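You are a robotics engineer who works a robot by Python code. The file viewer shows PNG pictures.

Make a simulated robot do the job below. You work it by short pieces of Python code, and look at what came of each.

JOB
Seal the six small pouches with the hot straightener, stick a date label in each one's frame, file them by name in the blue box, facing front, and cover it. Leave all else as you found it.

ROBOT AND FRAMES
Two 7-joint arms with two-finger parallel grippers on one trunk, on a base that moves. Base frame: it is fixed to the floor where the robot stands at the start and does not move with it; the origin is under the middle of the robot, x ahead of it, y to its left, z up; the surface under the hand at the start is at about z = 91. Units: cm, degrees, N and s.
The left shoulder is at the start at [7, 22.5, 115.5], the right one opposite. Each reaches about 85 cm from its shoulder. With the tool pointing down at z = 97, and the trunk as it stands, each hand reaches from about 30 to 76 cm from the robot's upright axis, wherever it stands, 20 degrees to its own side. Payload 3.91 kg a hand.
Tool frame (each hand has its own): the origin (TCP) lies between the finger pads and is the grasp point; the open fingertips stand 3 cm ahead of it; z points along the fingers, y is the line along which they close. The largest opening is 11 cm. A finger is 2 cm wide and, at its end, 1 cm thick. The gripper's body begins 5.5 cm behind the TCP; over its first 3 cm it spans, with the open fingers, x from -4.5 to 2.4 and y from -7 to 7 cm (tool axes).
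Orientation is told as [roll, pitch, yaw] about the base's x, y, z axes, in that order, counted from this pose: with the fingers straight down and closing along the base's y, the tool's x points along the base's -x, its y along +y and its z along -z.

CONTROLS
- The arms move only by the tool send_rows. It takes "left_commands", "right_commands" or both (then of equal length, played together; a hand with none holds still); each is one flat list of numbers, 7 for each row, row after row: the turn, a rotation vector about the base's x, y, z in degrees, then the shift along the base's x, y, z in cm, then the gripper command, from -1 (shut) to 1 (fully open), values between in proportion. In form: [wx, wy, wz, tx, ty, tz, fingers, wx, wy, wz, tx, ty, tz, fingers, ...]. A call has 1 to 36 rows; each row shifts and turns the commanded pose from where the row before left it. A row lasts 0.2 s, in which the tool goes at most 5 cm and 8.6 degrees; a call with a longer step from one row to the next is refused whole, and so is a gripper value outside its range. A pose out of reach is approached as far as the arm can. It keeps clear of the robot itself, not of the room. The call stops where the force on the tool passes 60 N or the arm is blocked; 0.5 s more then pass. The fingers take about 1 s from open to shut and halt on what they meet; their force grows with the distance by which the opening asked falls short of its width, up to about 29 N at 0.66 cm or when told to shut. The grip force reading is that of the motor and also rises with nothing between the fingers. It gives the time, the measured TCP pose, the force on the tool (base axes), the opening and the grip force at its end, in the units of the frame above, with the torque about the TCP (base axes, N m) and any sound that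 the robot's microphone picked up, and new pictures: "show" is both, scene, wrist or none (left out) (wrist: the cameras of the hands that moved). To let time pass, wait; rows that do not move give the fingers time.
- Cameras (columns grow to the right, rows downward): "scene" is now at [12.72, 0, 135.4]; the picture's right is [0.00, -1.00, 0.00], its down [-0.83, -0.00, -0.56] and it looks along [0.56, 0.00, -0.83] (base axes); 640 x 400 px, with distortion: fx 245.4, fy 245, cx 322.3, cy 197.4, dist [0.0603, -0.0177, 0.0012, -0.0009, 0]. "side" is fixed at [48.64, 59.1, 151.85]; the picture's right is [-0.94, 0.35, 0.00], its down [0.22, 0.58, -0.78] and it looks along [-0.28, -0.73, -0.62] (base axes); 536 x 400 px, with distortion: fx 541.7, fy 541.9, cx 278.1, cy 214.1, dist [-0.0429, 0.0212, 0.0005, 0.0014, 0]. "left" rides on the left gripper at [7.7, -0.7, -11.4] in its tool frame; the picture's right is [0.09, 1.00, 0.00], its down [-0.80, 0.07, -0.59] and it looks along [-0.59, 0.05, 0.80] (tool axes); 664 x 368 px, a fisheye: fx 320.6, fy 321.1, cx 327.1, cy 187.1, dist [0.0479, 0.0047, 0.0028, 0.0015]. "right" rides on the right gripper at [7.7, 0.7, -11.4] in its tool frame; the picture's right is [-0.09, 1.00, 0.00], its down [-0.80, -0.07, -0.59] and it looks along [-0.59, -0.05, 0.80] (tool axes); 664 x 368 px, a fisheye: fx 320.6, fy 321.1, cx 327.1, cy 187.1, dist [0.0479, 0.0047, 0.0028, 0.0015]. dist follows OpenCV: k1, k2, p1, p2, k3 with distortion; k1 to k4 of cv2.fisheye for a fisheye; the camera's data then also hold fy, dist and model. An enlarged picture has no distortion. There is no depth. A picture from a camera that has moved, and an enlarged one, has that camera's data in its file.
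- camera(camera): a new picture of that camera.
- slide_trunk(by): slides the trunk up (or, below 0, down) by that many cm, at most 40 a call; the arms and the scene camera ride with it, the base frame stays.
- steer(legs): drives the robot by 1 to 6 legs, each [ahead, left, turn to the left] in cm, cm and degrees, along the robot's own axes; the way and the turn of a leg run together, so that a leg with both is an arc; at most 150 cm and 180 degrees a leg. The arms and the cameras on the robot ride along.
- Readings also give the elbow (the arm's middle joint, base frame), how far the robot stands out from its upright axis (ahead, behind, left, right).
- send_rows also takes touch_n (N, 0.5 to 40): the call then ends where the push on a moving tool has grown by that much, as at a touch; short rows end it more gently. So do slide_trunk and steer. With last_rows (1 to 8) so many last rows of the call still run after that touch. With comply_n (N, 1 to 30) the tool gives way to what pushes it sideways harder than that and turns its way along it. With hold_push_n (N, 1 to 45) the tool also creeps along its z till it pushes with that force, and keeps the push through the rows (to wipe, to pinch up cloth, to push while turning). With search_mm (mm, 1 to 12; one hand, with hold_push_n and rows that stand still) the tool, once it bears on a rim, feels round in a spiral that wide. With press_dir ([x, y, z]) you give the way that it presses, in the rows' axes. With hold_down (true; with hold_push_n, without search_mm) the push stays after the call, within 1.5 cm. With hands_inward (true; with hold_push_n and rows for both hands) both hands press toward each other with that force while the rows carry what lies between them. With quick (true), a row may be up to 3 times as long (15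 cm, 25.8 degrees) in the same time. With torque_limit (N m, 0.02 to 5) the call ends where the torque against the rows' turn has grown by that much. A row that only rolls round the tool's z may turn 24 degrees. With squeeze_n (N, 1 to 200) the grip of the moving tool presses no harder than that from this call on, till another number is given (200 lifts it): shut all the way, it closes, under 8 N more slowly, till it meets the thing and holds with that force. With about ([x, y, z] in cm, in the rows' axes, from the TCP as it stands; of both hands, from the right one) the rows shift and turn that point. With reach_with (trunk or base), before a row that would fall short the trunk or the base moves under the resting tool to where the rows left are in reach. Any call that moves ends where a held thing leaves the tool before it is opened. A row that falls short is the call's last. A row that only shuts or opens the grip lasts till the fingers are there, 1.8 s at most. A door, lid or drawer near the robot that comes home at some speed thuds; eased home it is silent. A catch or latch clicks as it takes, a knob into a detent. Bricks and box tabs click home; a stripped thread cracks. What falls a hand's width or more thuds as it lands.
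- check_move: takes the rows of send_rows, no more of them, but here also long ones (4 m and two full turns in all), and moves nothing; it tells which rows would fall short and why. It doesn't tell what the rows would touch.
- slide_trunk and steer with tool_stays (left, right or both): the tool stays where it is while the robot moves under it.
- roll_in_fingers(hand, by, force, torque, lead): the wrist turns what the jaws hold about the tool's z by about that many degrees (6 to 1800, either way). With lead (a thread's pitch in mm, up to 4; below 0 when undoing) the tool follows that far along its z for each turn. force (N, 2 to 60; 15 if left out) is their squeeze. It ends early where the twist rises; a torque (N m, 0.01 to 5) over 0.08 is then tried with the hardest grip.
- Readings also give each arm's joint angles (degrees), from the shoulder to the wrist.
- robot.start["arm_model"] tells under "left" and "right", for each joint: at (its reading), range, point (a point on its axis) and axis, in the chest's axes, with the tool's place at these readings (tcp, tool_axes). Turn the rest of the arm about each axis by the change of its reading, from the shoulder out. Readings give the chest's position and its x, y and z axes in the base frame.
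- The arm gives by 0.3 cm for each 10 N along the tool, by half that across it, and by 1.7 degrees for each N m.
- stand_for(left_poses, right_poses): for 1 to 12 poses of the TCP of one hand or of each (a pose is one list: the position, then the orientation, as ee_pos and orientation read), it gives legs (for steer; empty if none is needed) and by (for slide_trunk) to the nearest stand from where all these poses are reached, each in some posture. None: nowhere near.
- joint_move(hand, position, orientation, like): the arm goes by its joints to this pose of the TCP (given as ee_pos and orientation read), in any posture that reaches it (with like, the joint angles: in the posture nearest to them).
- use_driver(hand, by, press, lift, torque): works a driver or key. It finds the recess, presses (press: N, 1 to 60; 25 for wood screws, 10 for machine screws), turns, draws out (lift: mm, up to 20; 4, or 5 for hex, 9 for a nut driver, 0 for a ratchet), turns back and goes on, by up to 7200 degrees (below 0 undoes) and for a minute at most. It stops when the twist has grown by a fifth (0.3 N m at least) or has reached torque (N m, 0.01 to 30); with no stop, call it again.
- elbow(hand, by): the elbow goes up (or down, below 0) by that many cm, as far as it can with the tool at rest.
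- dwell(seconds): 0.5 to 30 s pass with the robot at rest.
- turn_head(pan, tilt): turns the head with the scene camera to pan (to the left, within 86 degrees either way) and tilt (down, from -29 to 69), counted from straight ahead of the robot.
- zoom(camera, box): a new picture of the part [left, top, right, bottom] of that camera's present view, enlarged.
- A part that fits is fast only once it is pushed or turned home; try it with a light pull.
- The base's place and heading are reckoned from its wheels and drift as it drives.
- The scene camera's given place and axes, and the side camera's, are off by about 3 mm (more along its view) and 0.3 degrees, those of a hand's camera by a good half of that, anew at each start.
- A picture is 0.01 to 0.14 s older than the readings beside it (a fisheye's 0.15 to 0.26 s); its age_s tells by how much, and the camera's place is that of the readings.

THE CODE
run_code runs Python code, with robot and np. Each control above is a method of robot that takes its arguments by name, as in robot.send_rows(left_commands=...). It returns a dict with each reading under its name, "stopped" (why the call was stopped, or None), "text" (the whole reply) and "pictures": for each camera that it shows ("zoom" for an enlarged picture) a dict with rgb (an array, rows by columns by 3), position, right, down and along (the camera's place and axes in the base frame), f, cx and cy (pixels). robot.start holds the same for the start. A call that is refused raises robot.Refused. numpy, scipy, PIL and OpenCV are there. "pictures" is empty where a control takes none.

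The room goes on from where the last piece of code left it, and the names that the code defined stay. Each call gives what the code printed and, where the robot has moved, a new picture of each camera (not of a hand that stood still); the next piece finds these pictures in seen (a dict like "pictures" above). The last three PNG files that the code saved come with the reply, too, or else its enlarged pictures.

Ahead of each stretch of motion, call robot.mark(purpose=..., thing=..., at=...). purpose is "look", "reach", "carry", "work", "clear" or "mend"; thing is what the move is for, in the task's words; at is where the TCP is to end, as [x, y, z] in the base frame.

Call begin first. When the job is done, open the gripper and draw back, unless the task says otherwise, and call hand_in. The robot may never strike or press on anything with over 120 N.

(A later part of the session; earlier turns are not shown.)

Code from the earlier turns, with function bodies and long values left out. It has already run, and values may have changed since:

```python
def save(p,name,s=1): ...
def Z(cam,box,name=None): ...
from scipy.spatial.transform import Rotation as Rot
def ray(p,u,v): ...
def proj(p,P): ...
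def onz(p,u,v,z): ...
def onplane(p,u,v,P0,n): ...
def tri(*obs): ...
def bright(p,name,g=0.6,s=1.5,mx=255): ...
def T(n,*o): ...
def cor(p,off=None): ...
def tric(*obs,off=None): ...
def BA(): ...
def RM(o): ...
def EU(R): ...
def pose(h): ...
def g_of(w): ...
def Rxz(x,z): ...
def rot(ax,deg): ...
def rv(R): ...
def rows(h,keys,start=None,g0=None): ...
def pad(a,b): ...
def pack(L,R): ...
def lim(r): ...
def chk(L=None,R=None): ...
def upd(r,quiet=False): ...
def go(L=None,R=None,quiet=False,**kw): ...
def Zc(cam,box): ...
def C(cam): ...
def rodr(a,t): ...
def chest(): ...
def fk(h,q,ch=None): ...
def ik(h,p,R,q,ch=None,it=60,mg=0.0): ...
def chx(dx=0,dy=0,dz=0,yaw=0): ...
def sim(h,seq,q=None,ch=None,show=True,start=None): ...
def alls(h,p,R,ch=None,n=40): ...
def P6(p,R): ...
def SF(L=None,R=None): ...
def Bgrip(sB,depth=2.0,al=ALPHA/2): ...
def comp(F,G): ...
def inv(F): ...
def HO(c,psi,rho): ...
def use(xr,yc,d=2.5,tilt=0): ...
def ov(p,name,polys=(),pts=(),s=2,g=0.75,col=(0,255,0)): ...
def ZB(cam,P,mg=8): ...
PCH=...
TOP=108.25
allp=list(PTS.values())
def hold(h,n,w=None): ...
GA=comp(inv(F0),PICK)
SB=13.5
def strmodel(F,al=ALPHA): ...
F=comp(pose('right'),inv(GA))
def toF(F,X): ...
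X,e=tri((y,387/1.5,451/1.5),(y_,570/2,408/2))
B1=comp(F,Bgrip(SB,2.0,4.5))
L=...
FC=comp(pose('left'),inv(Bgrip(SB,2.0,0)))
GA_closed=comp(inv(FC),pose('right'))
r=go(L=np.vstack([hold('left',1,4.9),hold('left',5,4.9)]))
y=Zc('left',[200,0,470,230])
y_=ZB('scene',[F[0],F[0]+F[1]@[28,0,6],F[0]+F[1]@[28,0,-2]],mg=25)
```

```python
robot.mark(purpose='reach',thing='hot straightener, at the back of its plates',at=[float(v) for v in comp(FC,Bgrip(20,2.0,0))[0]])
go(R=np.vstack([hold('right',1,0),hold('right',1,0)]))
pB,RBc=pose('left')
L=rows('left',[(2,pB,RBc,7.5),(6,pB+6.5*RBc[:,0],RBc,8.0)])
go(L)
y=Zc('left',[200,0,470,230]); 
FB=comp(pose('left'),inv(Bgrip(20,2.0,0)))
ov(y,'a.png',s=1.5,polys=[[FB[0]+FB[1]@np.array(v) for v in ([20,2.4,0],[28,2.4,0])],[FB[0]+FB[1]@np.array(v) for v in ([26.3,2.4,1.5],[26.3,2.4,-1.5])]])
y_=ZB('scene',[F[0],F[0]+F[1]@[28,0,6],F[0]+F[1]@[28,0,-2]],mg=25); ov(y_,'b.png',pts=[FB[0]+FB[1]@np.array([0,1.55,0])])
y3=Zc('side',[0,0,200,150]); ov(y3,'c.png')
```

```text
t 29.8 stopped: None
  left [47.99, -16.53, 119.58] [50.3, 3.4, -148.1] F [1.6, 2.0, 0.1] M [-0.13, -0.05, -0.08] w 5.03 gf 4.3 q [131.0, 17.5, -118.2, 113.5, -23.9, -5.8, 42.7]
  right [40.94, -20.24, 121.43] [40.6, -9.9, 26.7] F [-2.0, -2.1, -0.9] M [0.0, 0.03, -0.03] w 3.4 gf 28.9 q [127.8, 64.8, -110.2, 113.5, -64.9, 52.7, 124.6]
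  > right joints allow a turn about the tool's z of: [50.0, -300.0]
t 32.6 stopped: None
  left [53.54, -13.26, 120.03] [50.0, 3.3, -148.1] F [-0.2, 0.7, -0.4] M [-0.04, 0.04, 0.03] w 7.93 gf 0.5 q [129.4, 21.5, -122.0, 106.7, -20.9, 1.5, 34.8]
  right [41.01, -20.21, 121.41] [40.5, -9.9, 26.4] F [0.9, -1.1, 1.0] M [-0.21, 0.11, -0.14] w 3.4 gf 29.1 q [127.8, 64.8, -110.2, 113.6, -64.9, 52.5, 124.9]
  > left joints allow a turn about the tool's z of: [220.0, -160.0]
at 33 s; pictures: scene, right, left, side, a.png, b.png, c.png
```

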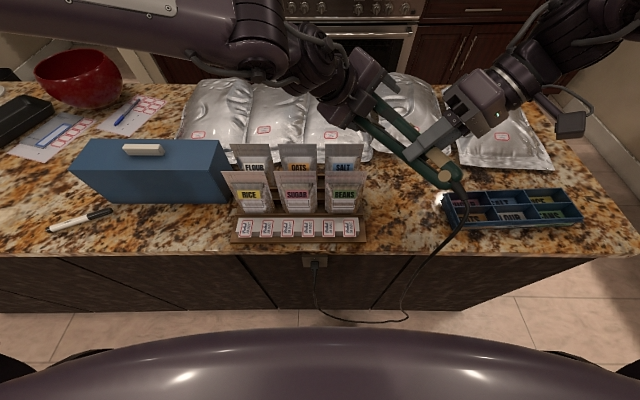

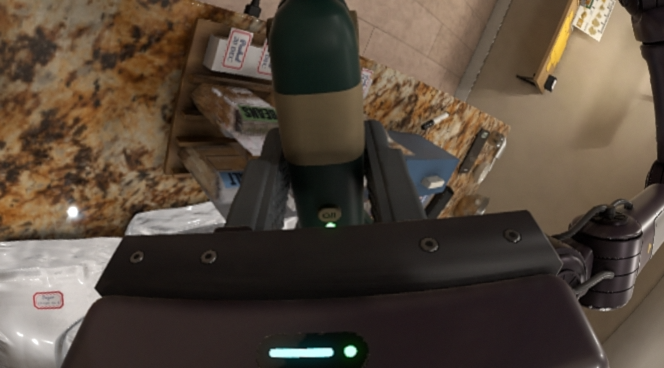

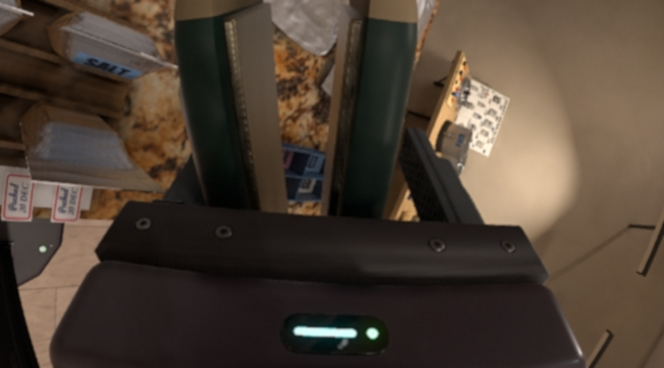

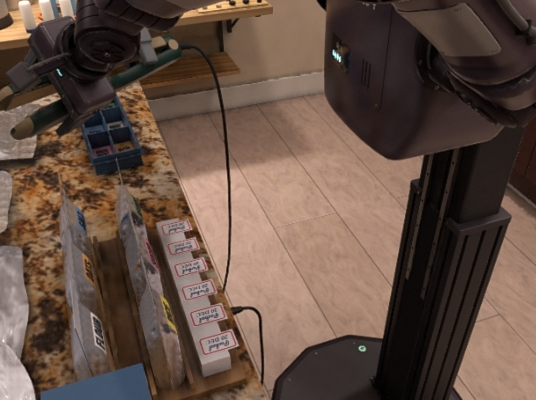

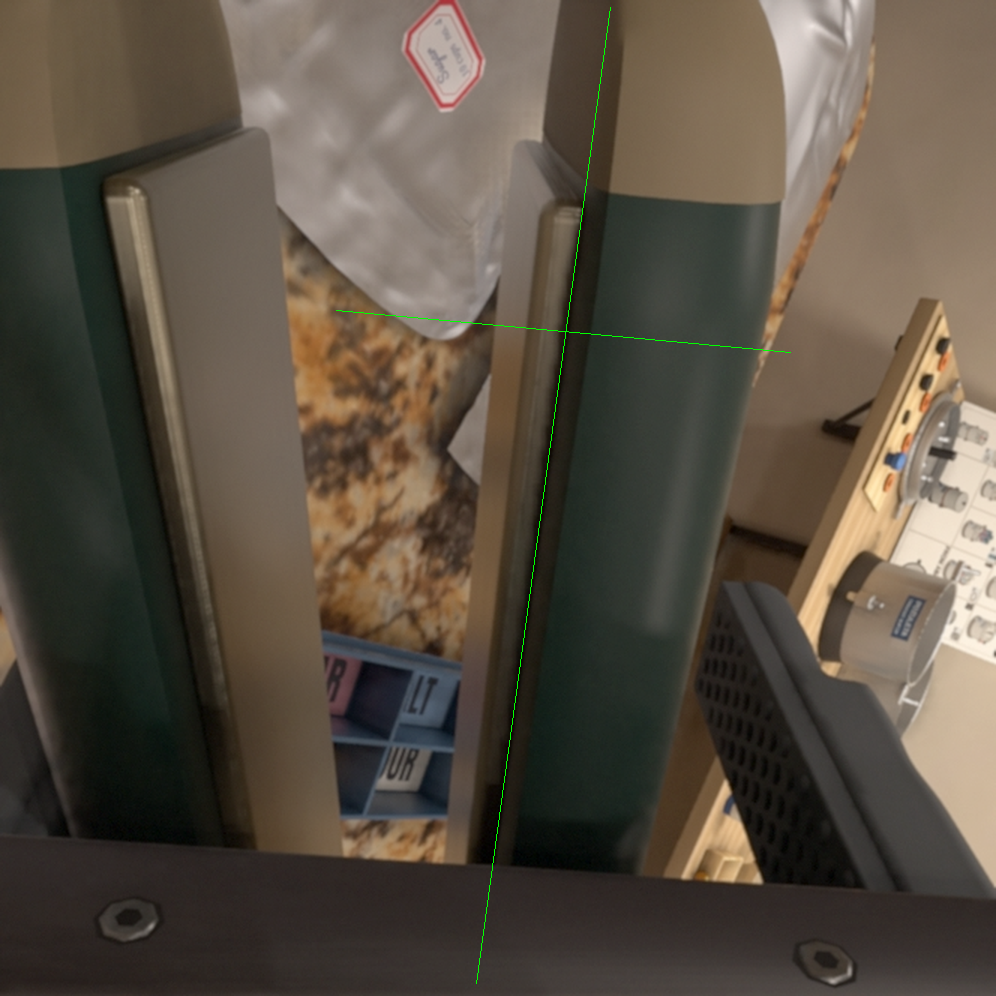

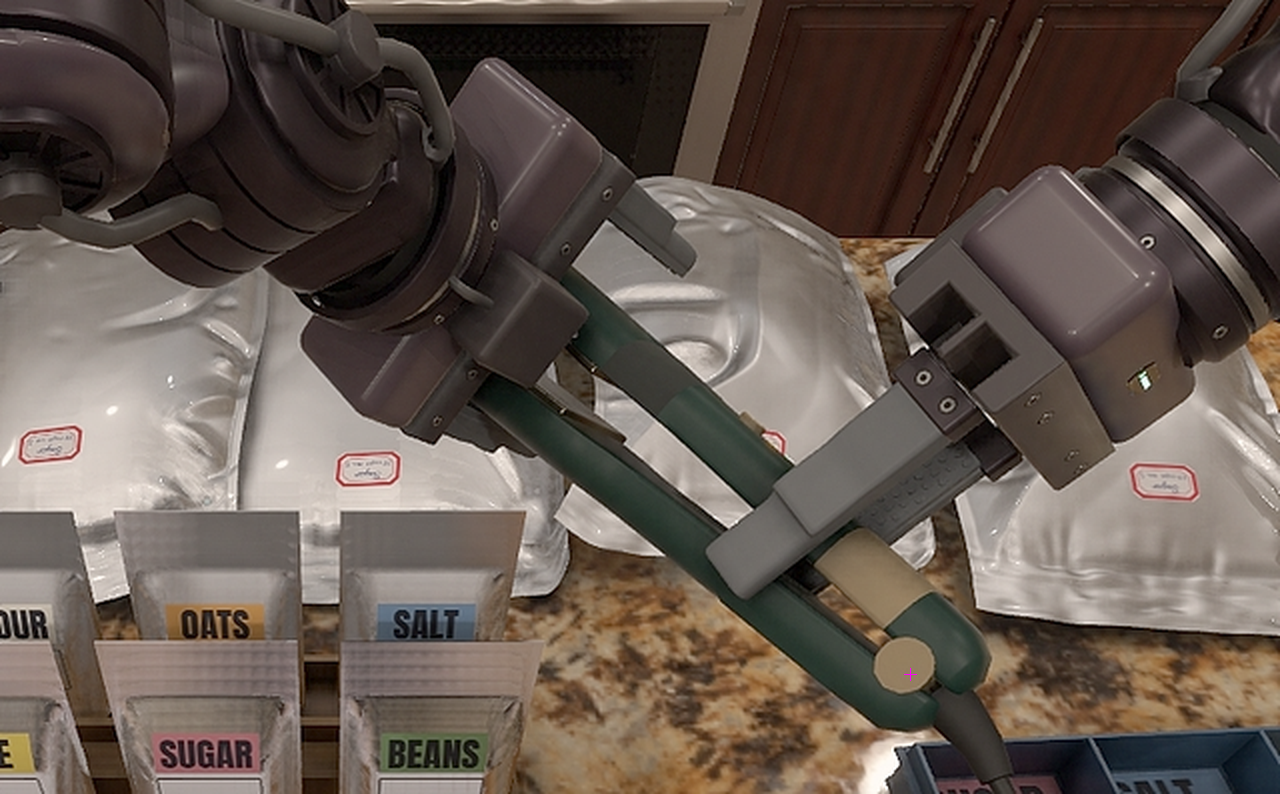

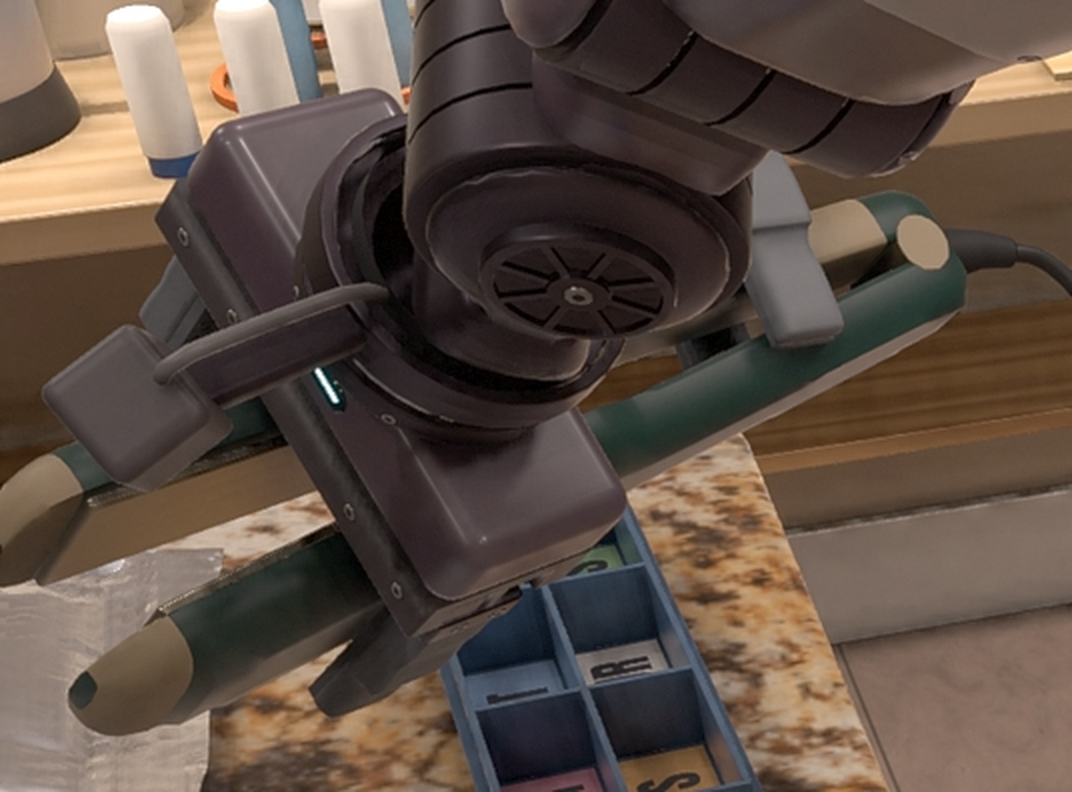

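```python
for n,ob in dict(hinge=[(y_,904/2,664/2),(y3,922/2,243/2)],lowFar=[(y,143/1.5,190/1.5),(y3,160/2,611/2)],upFar=[(y,552/1.5,210/1.5),(y3,89/2,503/2)]).items():
    X,e=tri(*ob); print(n,toF(FB,X),e)
for n,uv,w in (('lowFarN',(143,190),2.4),('lowFarF',(265,130),-2.4),('upFarN',(552,210),2.4),('upFarF',(515,143),-2.4),('lowNear',(258,848),2.4),('lowNearF',(341,850),-2.4),('upNear',(468,860),2.4),('upNearF',(445,860),-2.4)):
    print(n,toF(FB,onplane(y,uv[0]/1.5,uv[1]/1.5,FB[0]+FB[1]@[0,w,0],FB[1][:,1])))
print('plateN low',toF(FB,onplane(y_,566/2,412/2,FB[0]+FB[1]@[0,2.4,0],FB[1][:,1])),toF(FB,onplane(y_,624/2,438/2,FB[0]+FB[1]@[0,-2.4,0],FB[1][:,1])))
```

```text
hinge [0.35 1.58 0.05] [0.03 0.03]
lowFar [26.82  2.57 -2.69] [0.1 0.1]
upFar [27.14  3.35 -0.21] [0.06 0.06]
lowFarN [26.88  2.4  -2.68]
lowFarF [26.86 -2.4  -2.72]
upFarN [26.99  2.4  -0.19]
upFarF [26.97 -2.4  -0.23]
lowNear [21.64  2.4  -2.17]
lowNearF [17.49 -2.4  -1.84]
upNear [21.67  2.4  -0.24]
upNearF [17.42 -2.4  -0.22]
plateN low [14.81  2.4  -1.49] [14.91 -2.4  -1.44]
at 33 s; pictures: none, as the robot has not moved
```

```python
FN=comp(FB,(np.array([0.35,0,0.05]),rot('y',3.2)))
GB=Bgrip(20.5,2.0,0); B2=comp(FN,GB)
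L=np.vstack([rows('left',[(3,B2[0],B2[1],7.0)]),hold('left',1,5.5),hold('left',1,0),hold('left',2,0)])
go(L)
GA_closed=comp(inv(comp(pose('left'),inv(GB))),pose('right')); print(GA_closed[0],EU(GA_closed[1]))
def useF(xr,yc,d,tilt=0):
    R=rot('x',-tilt)@np.stack([[0,1,0],[0,0,1],[1,0,0]],1).astype(float)   # a=+y, w=+z, u=+x
    c=np.array([xr,yc,TOP-d+2.4]); return c-R@np.array([20.5,0,0]),R
GA2=(np.array([-0.2,0.2,0]),Rxz([-1,0,0],[0,-1,0]))
U=useF(*PCH['BEANS'],-3.8); Bu=comp(U,GB); Au=comp(U,GA2); print(Bu[0],EU(Bu[1]),Au[0],EU(Au[1]))
pA,RAc=pose('right'); pB,RBc=pose('left')
def slerpR(Ra,Rb,t): return Rot.from_rotvec(np.radians(rv(Rb@Ra.T)*t)).as_matrix()@Ra
R=np.vstack([hold('right',1,6.5),rows('right',[(5,pA-8.5*RAc[:,2],RAc,6.5),(8,[46,-30,127],slerpR(RAc,Au[1],0.55),7),(8,Au[0]+[0,0,7.5],Au[1],7)],g0=g_of(6.5))])
L=np.vstack([hold('left',6),rows('left',[(7,(pB+Bu[0])/2+[0,0,2],slerpR(RBc,Bu[1],0.5),None),(8,Bu[0],Bu[1],None)])])
chk(L,R)
R2=np.vstack([R,rows('right',[(5,Au[0],Au[1],7)],start=(Au[0]+[0,0,7.5],Au[1]),g0=g_of(7))]); chk(L,R2);
```

```text
t 36.0 stopped: None
  left [53.82, -12.09, 119.35] [50.0, 0.7, -146.1] F [1.6, 1.6, -0.3] M [-0.03, 0.07, 0.01] w 3.9 gf 28.4 q [128.0, 23.7, -122.3, 107.5, -20.8, 1.0, 35.7]
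  right [40.96, -20.19, 121.44] [40.5, -10.0, 26.6] F [-1.3, -1.9, 0.5] M [-0.1, -0.02, -0.09] w 3.4 gf 29.2 q [127.8, 64.8, -110.2, 113.6, -65.0, 52.6, 124.7]
  > left joints allow a turn about the tool's z of: [220.0, -160.0]
[ 5.33 -0.19  1.45] [ -0.23 -11.79   0.47]
[ 47.18  -9.02 112.45] [  0.   0. -90.] [ 47.18 -29.72 114.65] [ 0.  0. 90.]
rows (21, np.float64(6.2), np.float64(1.0)) (22, np.float64(6.5), np.float64(2.2))
every row is in reach
rows (21, np.float64(6.2), np.float64(1.0)) (27, np.float64(6.5), np.float64(2.2))
every row is in reach
at 36 s; pictures: scene, left, side
```

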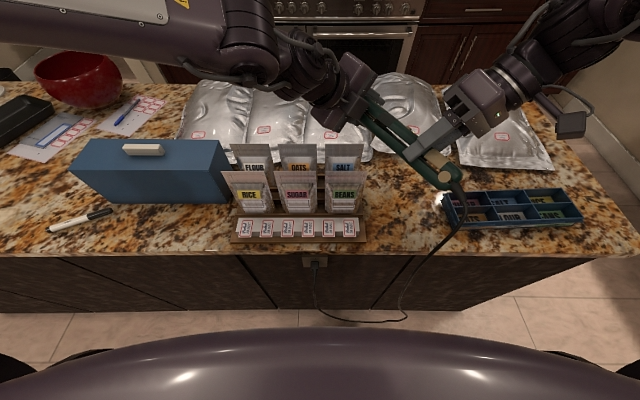

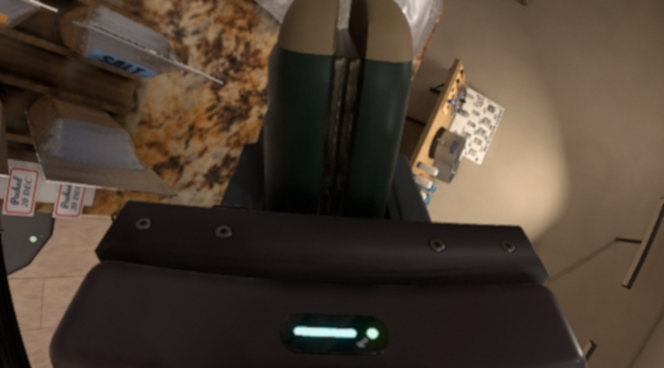

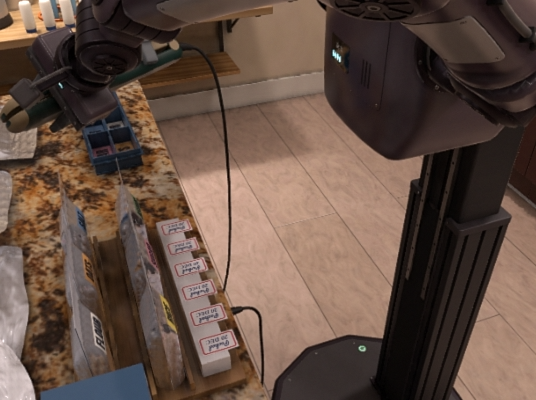

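```python
yB0=Zc('left',[230,0,450,200])
robot.mark(purpose='clear',thing='hot straightener (right hand lets go)',at=[float(v) for v in pA-8.5*RAc[:,2]])
R=np.vstack([hold('right',1,6.5),rows('right',[(6,pA-8.5*RAc[:,2],RAc,6.5)],g0=g_of(6.5))])
go(R=R)
y=Zc('right',[250,60,410,220]); ov(y,'a.png',s=1.2)
FB=comp(pose('left'),inv(GB))
y_=ZB('scene',[FB[0],FB[0]+FB[1]@[28,0,6],FB[0]+FB[1]@[28,0,-2]],mg=25); ov(y_,'b.png',pts=[FB[0]+FB[1]@np.array([0,1.55,0])])
```

```text
t 38.9 stopped: None
  left [53.67, -12.2, 119.09] [50.2, 1.5, -146.1] F [-0.4, -0.4, 0.5] M [0.11, -0.31, 0.03] w 3.87 gf 28.8 q [128.0, 23.5, -122.4, 107.8, -20.8, 0.2, 35.4]
  right [42.66, -25.62, 127.61] [40.6, -9.8, 27.1] F [-0.2, -0.3, 0.5] M [-0.01, -0.03, 0.02] w 6.52 gf 0.0 q [143.6, 59.8, -122.8, 101.2, -76.8, 65.1, 109.2]
  > right joints allow a turn about the tool's z of: [60.0, -290.0]
at 39 s; pictures: scene, right, side, a.png, b.png
```

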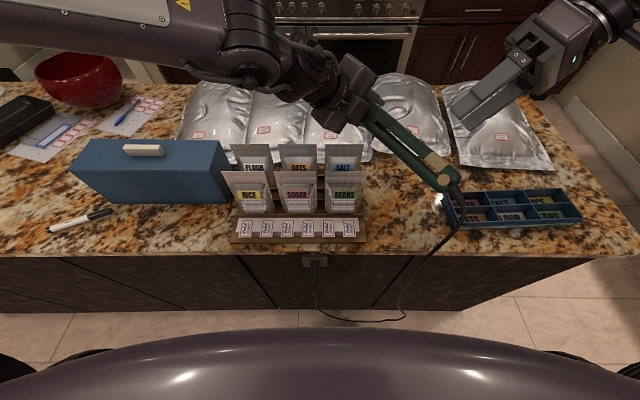

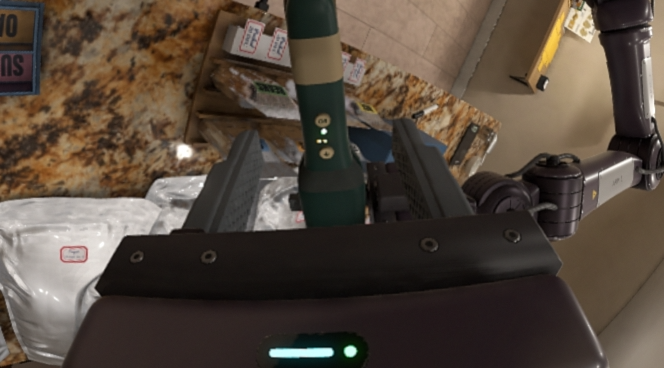

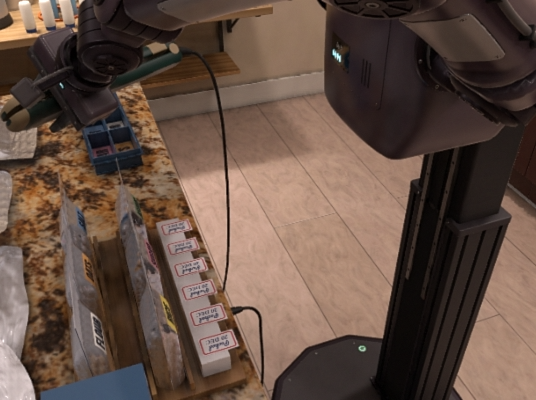

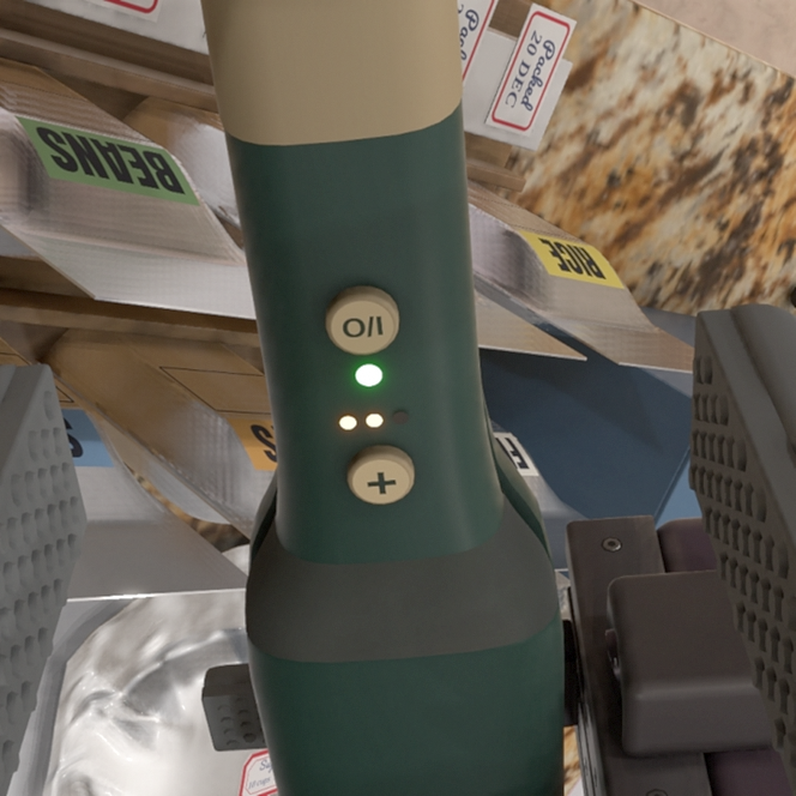

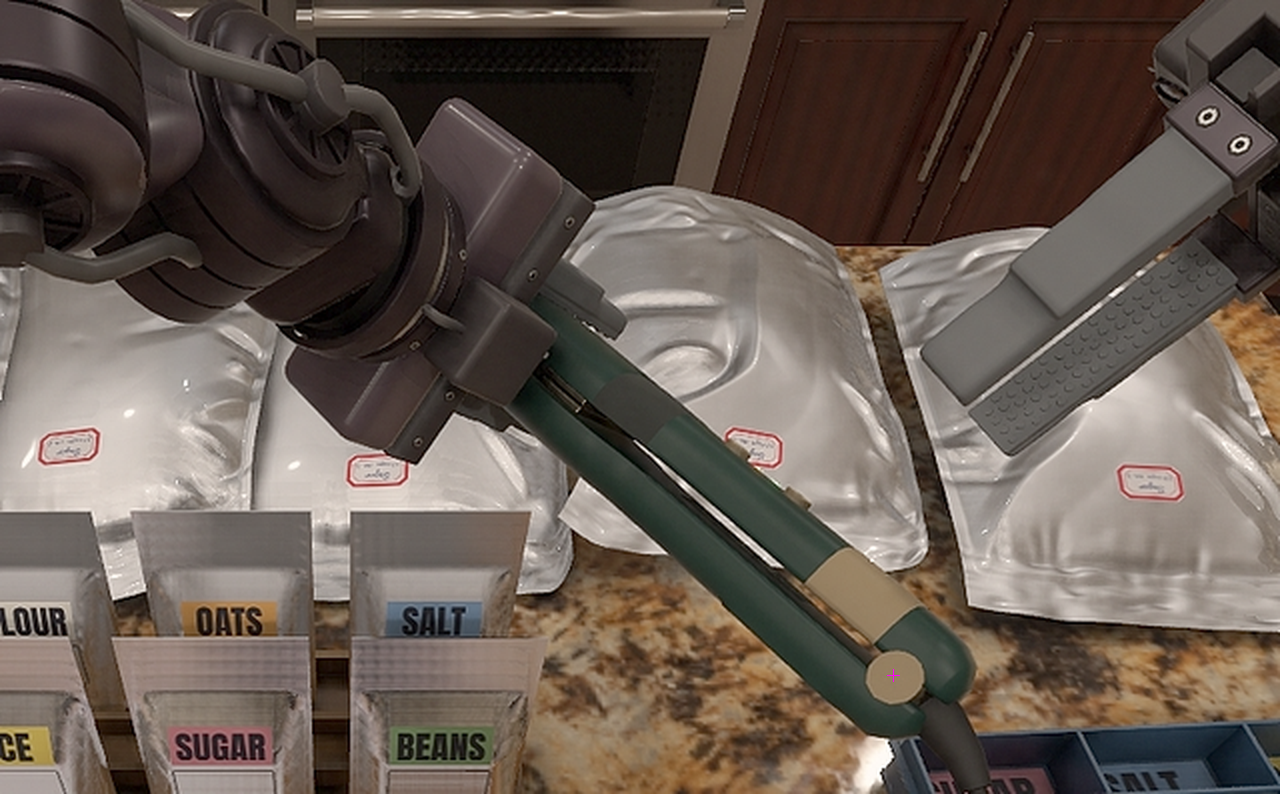

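```python
pA,RAc=pose('right'); pB,RBc=pose('left')
robot.mark(purpose='carry',thing='hot straightener, over the BEANS pouch',at=[float(v) for v in Bu[0]])
R=rows('right',[(8,[45.5,-29.5,127.5],slerpR(RAc,Au[1],0.55),7),(9,Au[0]+[0,0,7.5],Au[1],7)])
L=rows('left',[(8,(pB+Bu[0])/2+[0,0,2],slerpR(RBc,Bu[1],0.55),None),(8,Bu[0],Bu[1],None)])
print(lim(L),lim(R))
go(L,R)
FB=comp(pose('left'),inv(GB))
y=Zc('right',[200,0,470,230]); ov(y,'a.png',s=1.3,pts=[FB[0]+FB[1]@np.array([0,1.55,0])])
y_=ZB('scene',[FB[0]+FB[1]@[-6,0,0],FB[0]+FB[1]@[30,4,0],FB[0]+FB[1]@[28,-12,-2]],mg=15); ov(y_,'b.png',pts=[FB[0]+FB[1]@np.array([0,1.55,0])]+allp)
y3=Zc('left',[200,0,470,230]); ov(y3,'c.png',s=1.3,pts=[FB[0]+FB[1]@np.array([26.5,2.4,0])]+allp)
```

```text
(16, np.float64(6.0), np.float64(1.0)) (17, np.float64(5.8), np.float64(0.9))
t 42.8 stopped: None
  left [47.39, -8.98, 112.63] [0.3, 0.2, -89.9] F [-0.4, 0.6, 0.4] M [0.29, -0.08, 0.03] w 3.9 gf 28.8 q [126.1, -0.9, -117.3, 86.6, -64.4, 37.1, 87.3]
  right [46.88, -29.74, 122.05] [0.1, 0.0, 89.7] F [-0.7, -0.1, -0.8] M [0.02, -0.01, 0.0] w 6.89 gf 0.1 q [153.6, 35.3, -142.5, 103.6, -73.0, 44.4, 51.5]
  > left joints allow a turn about the tool's z of: [160.0, -90.0]
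  > right joints allow a turn about the tool's z of: [120.0, -220.0]
at 43 s; pictures: scene, right, left, side, a.png, b.png, c.png
```

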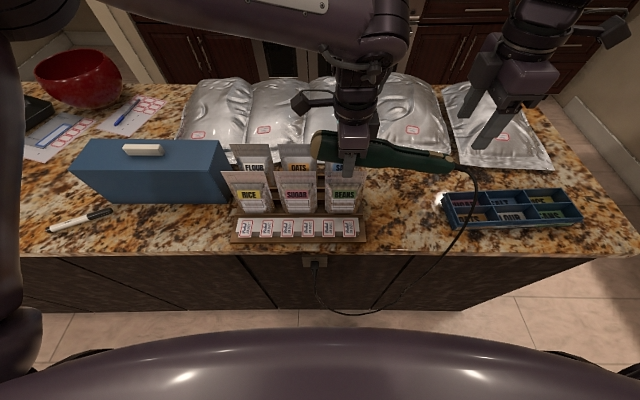

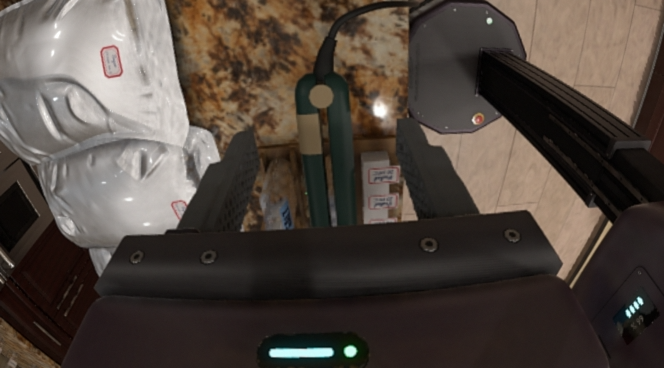

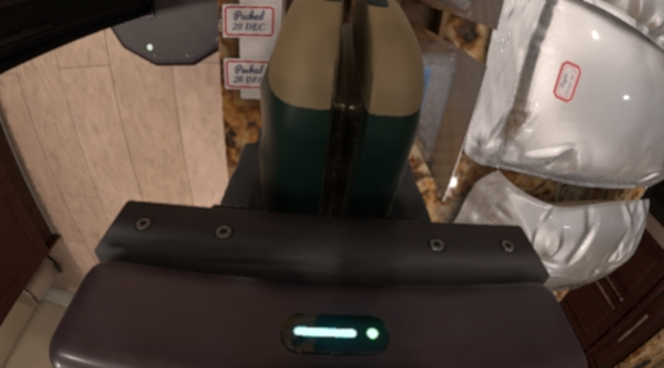

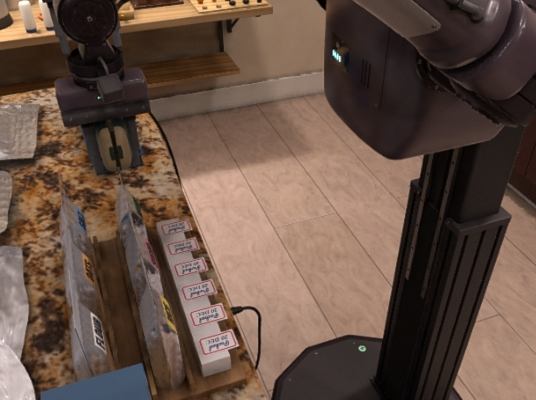

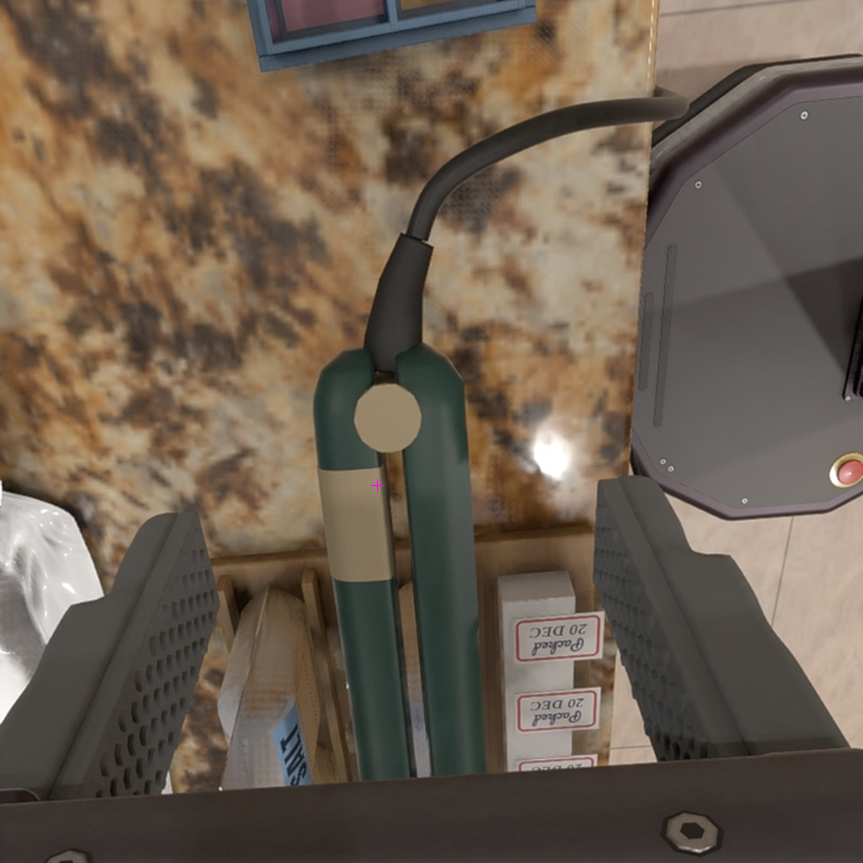

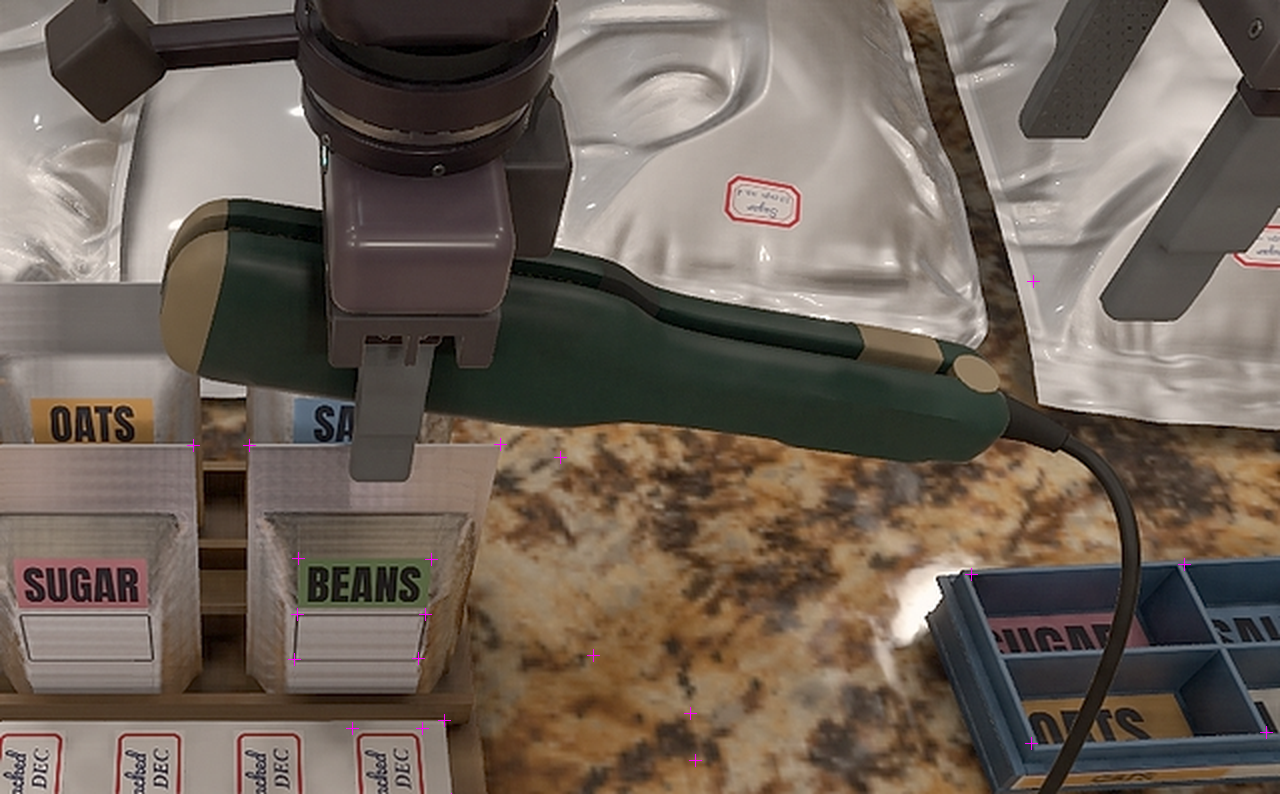

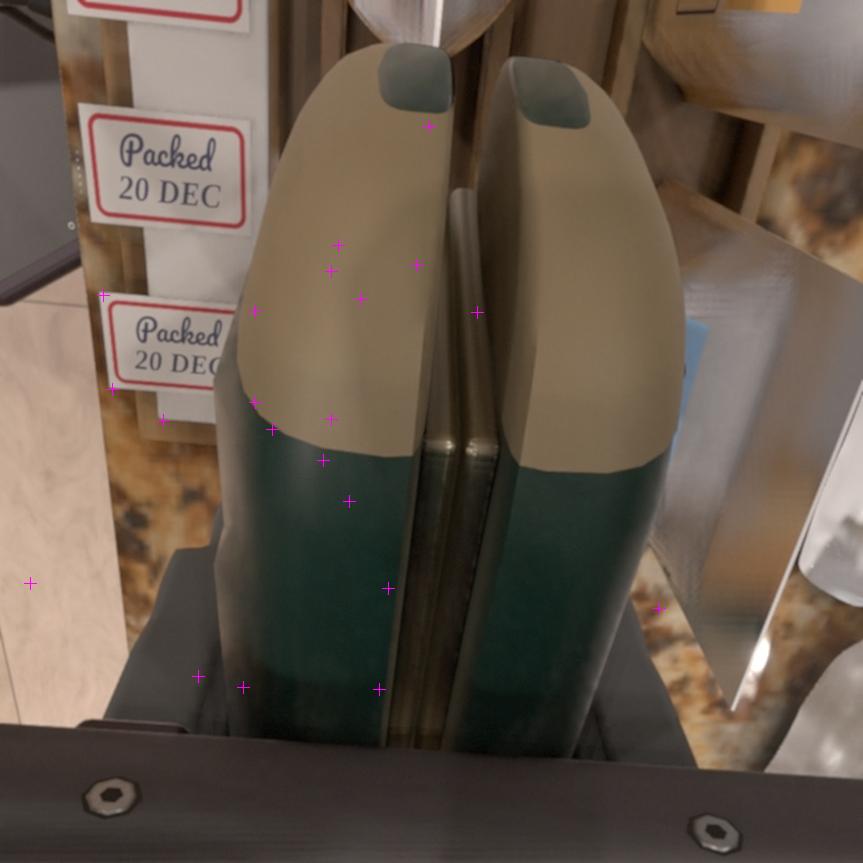

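```python
Xh,e=tri((y,387/1.3,417/1.3),(y_,977/2,374/2)); print('cap top',Xh,e,toF(FB,Xh))
xm=FB[0][0]
for n,uv,dx in (('lowband top',(227,231),-0.45),('lowband bot',(199,375),-1.0),('relief end',(1062,436),0)):
    print(n,toF(FB,onplane(y_,uv[0]/2,uv[1]/2,[47.3+dx,0,0],[1,0,0])))
y5=Zc('side',[80,100,170,200]); ov(y5,'a.png',s=1.8)
X,e=tri((y3,413/1.3,456/1.3),(y_,227/2,231/2)); print('band top',toF(FB,X),e)
print(toF(FB,onplane(y3,461/1.3,443/1.3,FB[0]+FB[1]@[0,3.4,0],FB[1][:,1])))
y6=Zc('right',[280,50,370,140]); ov(y6,'b.png',s=1.3,g=0.55)
```

```text
cap top [ 47.28 -29.41 111.93] [0.02 0.02] [ 0.07 -2.62 -0.15]
lowband top [25.81  4.06 -0.5 ]
lowband bot [26.76 -1.72 -1.08]
relief end [-4.37 -5.86 -0.15]
band top [25.86  3.98 -0.45] [0.05 0.05]
[25.8  3.4 -0.1]
at 43 s; pictures: a.png, b.png
```

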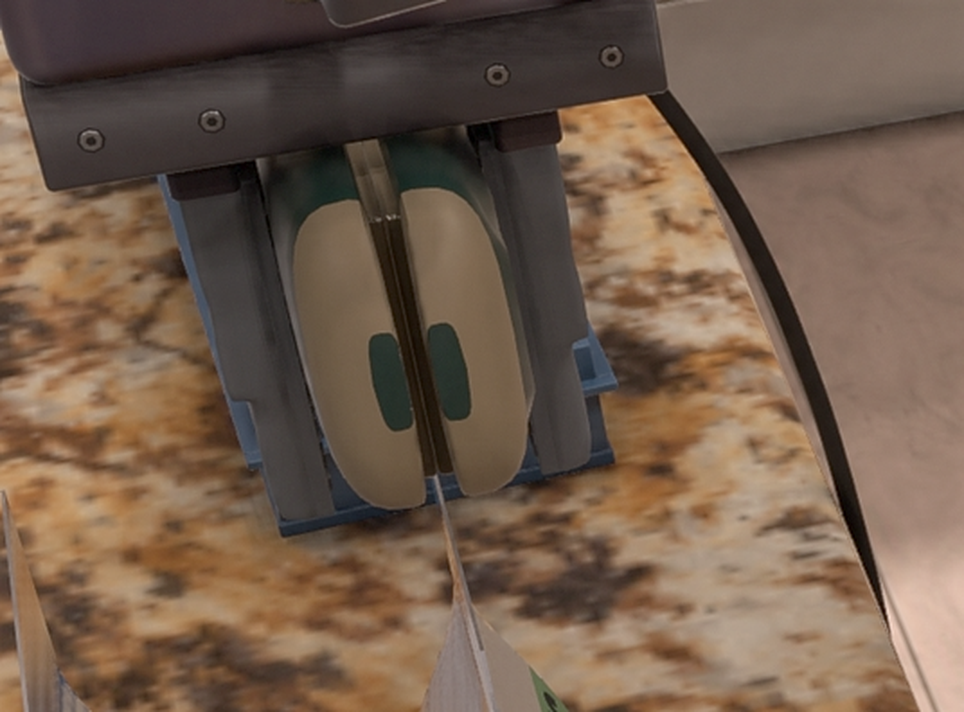

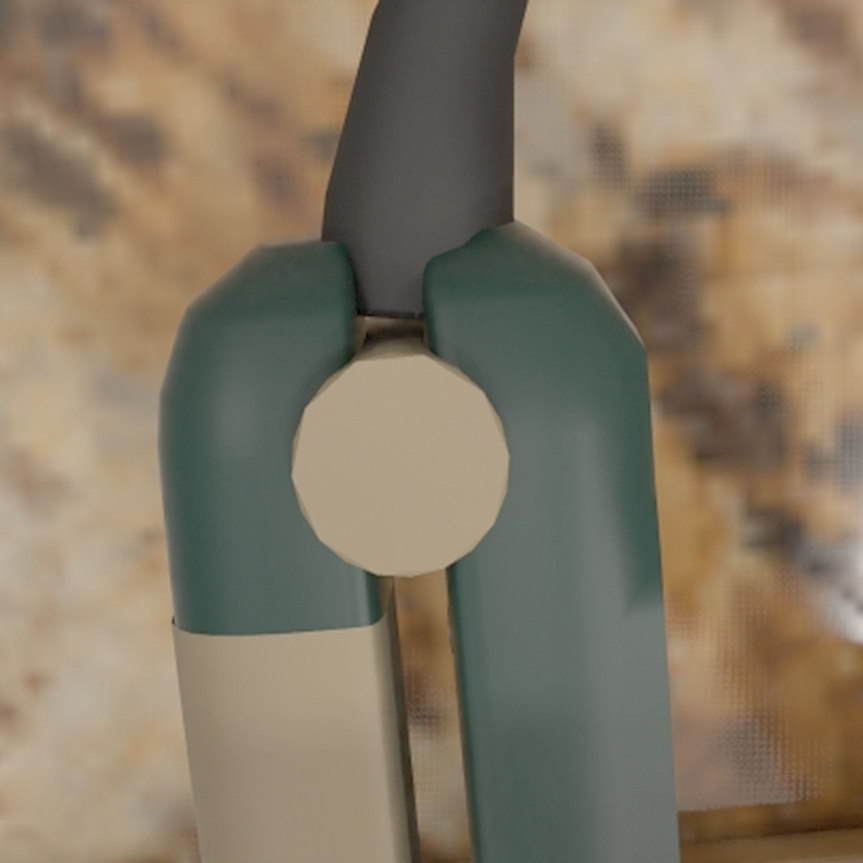

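```python
# straightener frame in the left hand after the twist
FT=comp(FB,(np.array([20.5,0,0])-rot('z',11.6)@np.array([20.5,0,0]),rot('z',11.6)))
print('hinge model',toF(FB,FT[0]))
GB=comp(inv(FT),pose('left')); print(GB[0],GB[1])
b=np.radians(10); zA2=np.array([np.sin(b),-np.cos(b),0])
GA2=(np.array([-0.2,0,-0.08])+4.05*zA2,Rxz([-1,0,0],zA2))
U=useF(*PCH['BEANS'],-3.8); Bu=comp(U,GB); Au=comp(U,GA2); print(Bu[0],EU(Bu[1]),Au[0],EU(Au[1]))
robot.mark(purpose='reach',thing='hot straightener, at its hinge',at=[float(v) for v in Au[0]])
L=rows('left',[(7,Bu[0],Bu[1],None)])
R=rows('right',[(5,Au[0]-6*Au[1][:,2],Au[1],7),(6,Au[0]-0.8*Au[1][:,2],Au[1],6.5)])
chk(L,R)
```

```text
hinge model [ 0.42 -4.12  0.  ]
[20.1  -1.96 -0.  ] [[ 0.98 -0.   -0.2 ]
 [-0.2   0.   -0.98]
 [-0.    1.   -0.  ]]
[ 47.18  -9.42 112.49] [  0.  -11.6 -90. ] [ 47.1  -29.02 110.46] [  0. -10.  90.]
rows (7, np.float64(2.2), np.float64(0.1)) (11, np.float64(2.7), np.float64(1.3))
every row is in reach
at 43 s; pictures: scene, side
```

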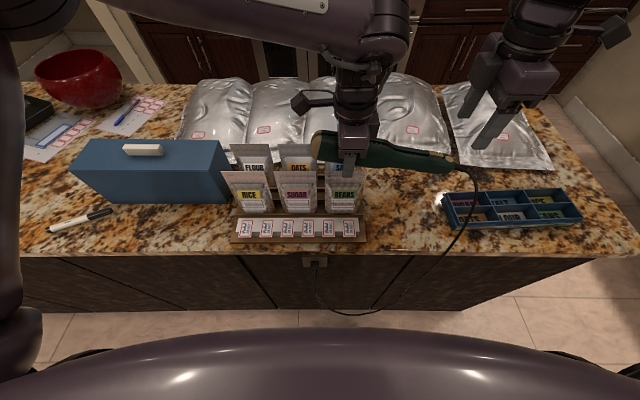

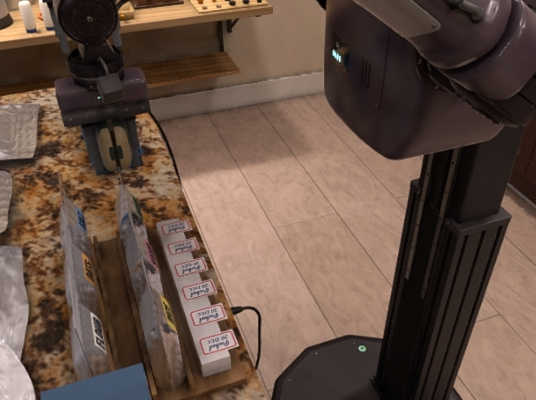

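```python
go(L,R)
FB=comp(pose('left'),inv(GB)); pA,RAc=pose('right')
y_=ZB('scene',[FB[0]+FB[1]@[-6,5,0],FB[0]+FB[1]@[8,4,0],FB[0]+FB[1]@[-6,-8,-2]],mg=8); ov(y_,'a.png',pts=[FB[0]+FB[1]@np.array([0,1.55,0])],polys=[[pA+RAc@np.array(v) for v in ([2.4,0,-5.5],[-4.5,0,-5.5])]],g=0.6)
y=Zc('right',[200,0,470,230]); ov(y,'b.png',s=1.3,pts=[FB[0]+FB[1]@np.array([0,1.55,0])],g=0.5)
print(comp(inv(FB),pose('right'))[0],GA2[0])
```

```text
t 45.7 stopped: None
  left [47.21, -9.5, 112.44] [-0.2, -11.6, -89.8] F [-0.5, -0.2, -0.1] M [0.33, -0.07, 0.01] w 3.9 gf 29.3 q [122.1, 9.6, -113.2, 93.3, -57.3, 31.3, 89.6]
  right [47.22, -29.04, 111.37] [0.0, -10.0, 90.1] F [-0.5, 0.1, -0.1] M [-0.03, -0.02, 0.02] w 6.47 gf 0.0 q [134.1, 51.4, -132.1, 107.5, -68.5, 29.1, 52.4]
  > left joints allow a turn about the tool's z of: [290.0, -90.0]
  > right joints allow a turn about the tool's z of: [120.0, -220.0]
[ 0.56 -3.03 -0.04] [ 0.5  -3.99 -0.08]
at 46 s; pictures: scene, right, left, side, a.png, b.png
```

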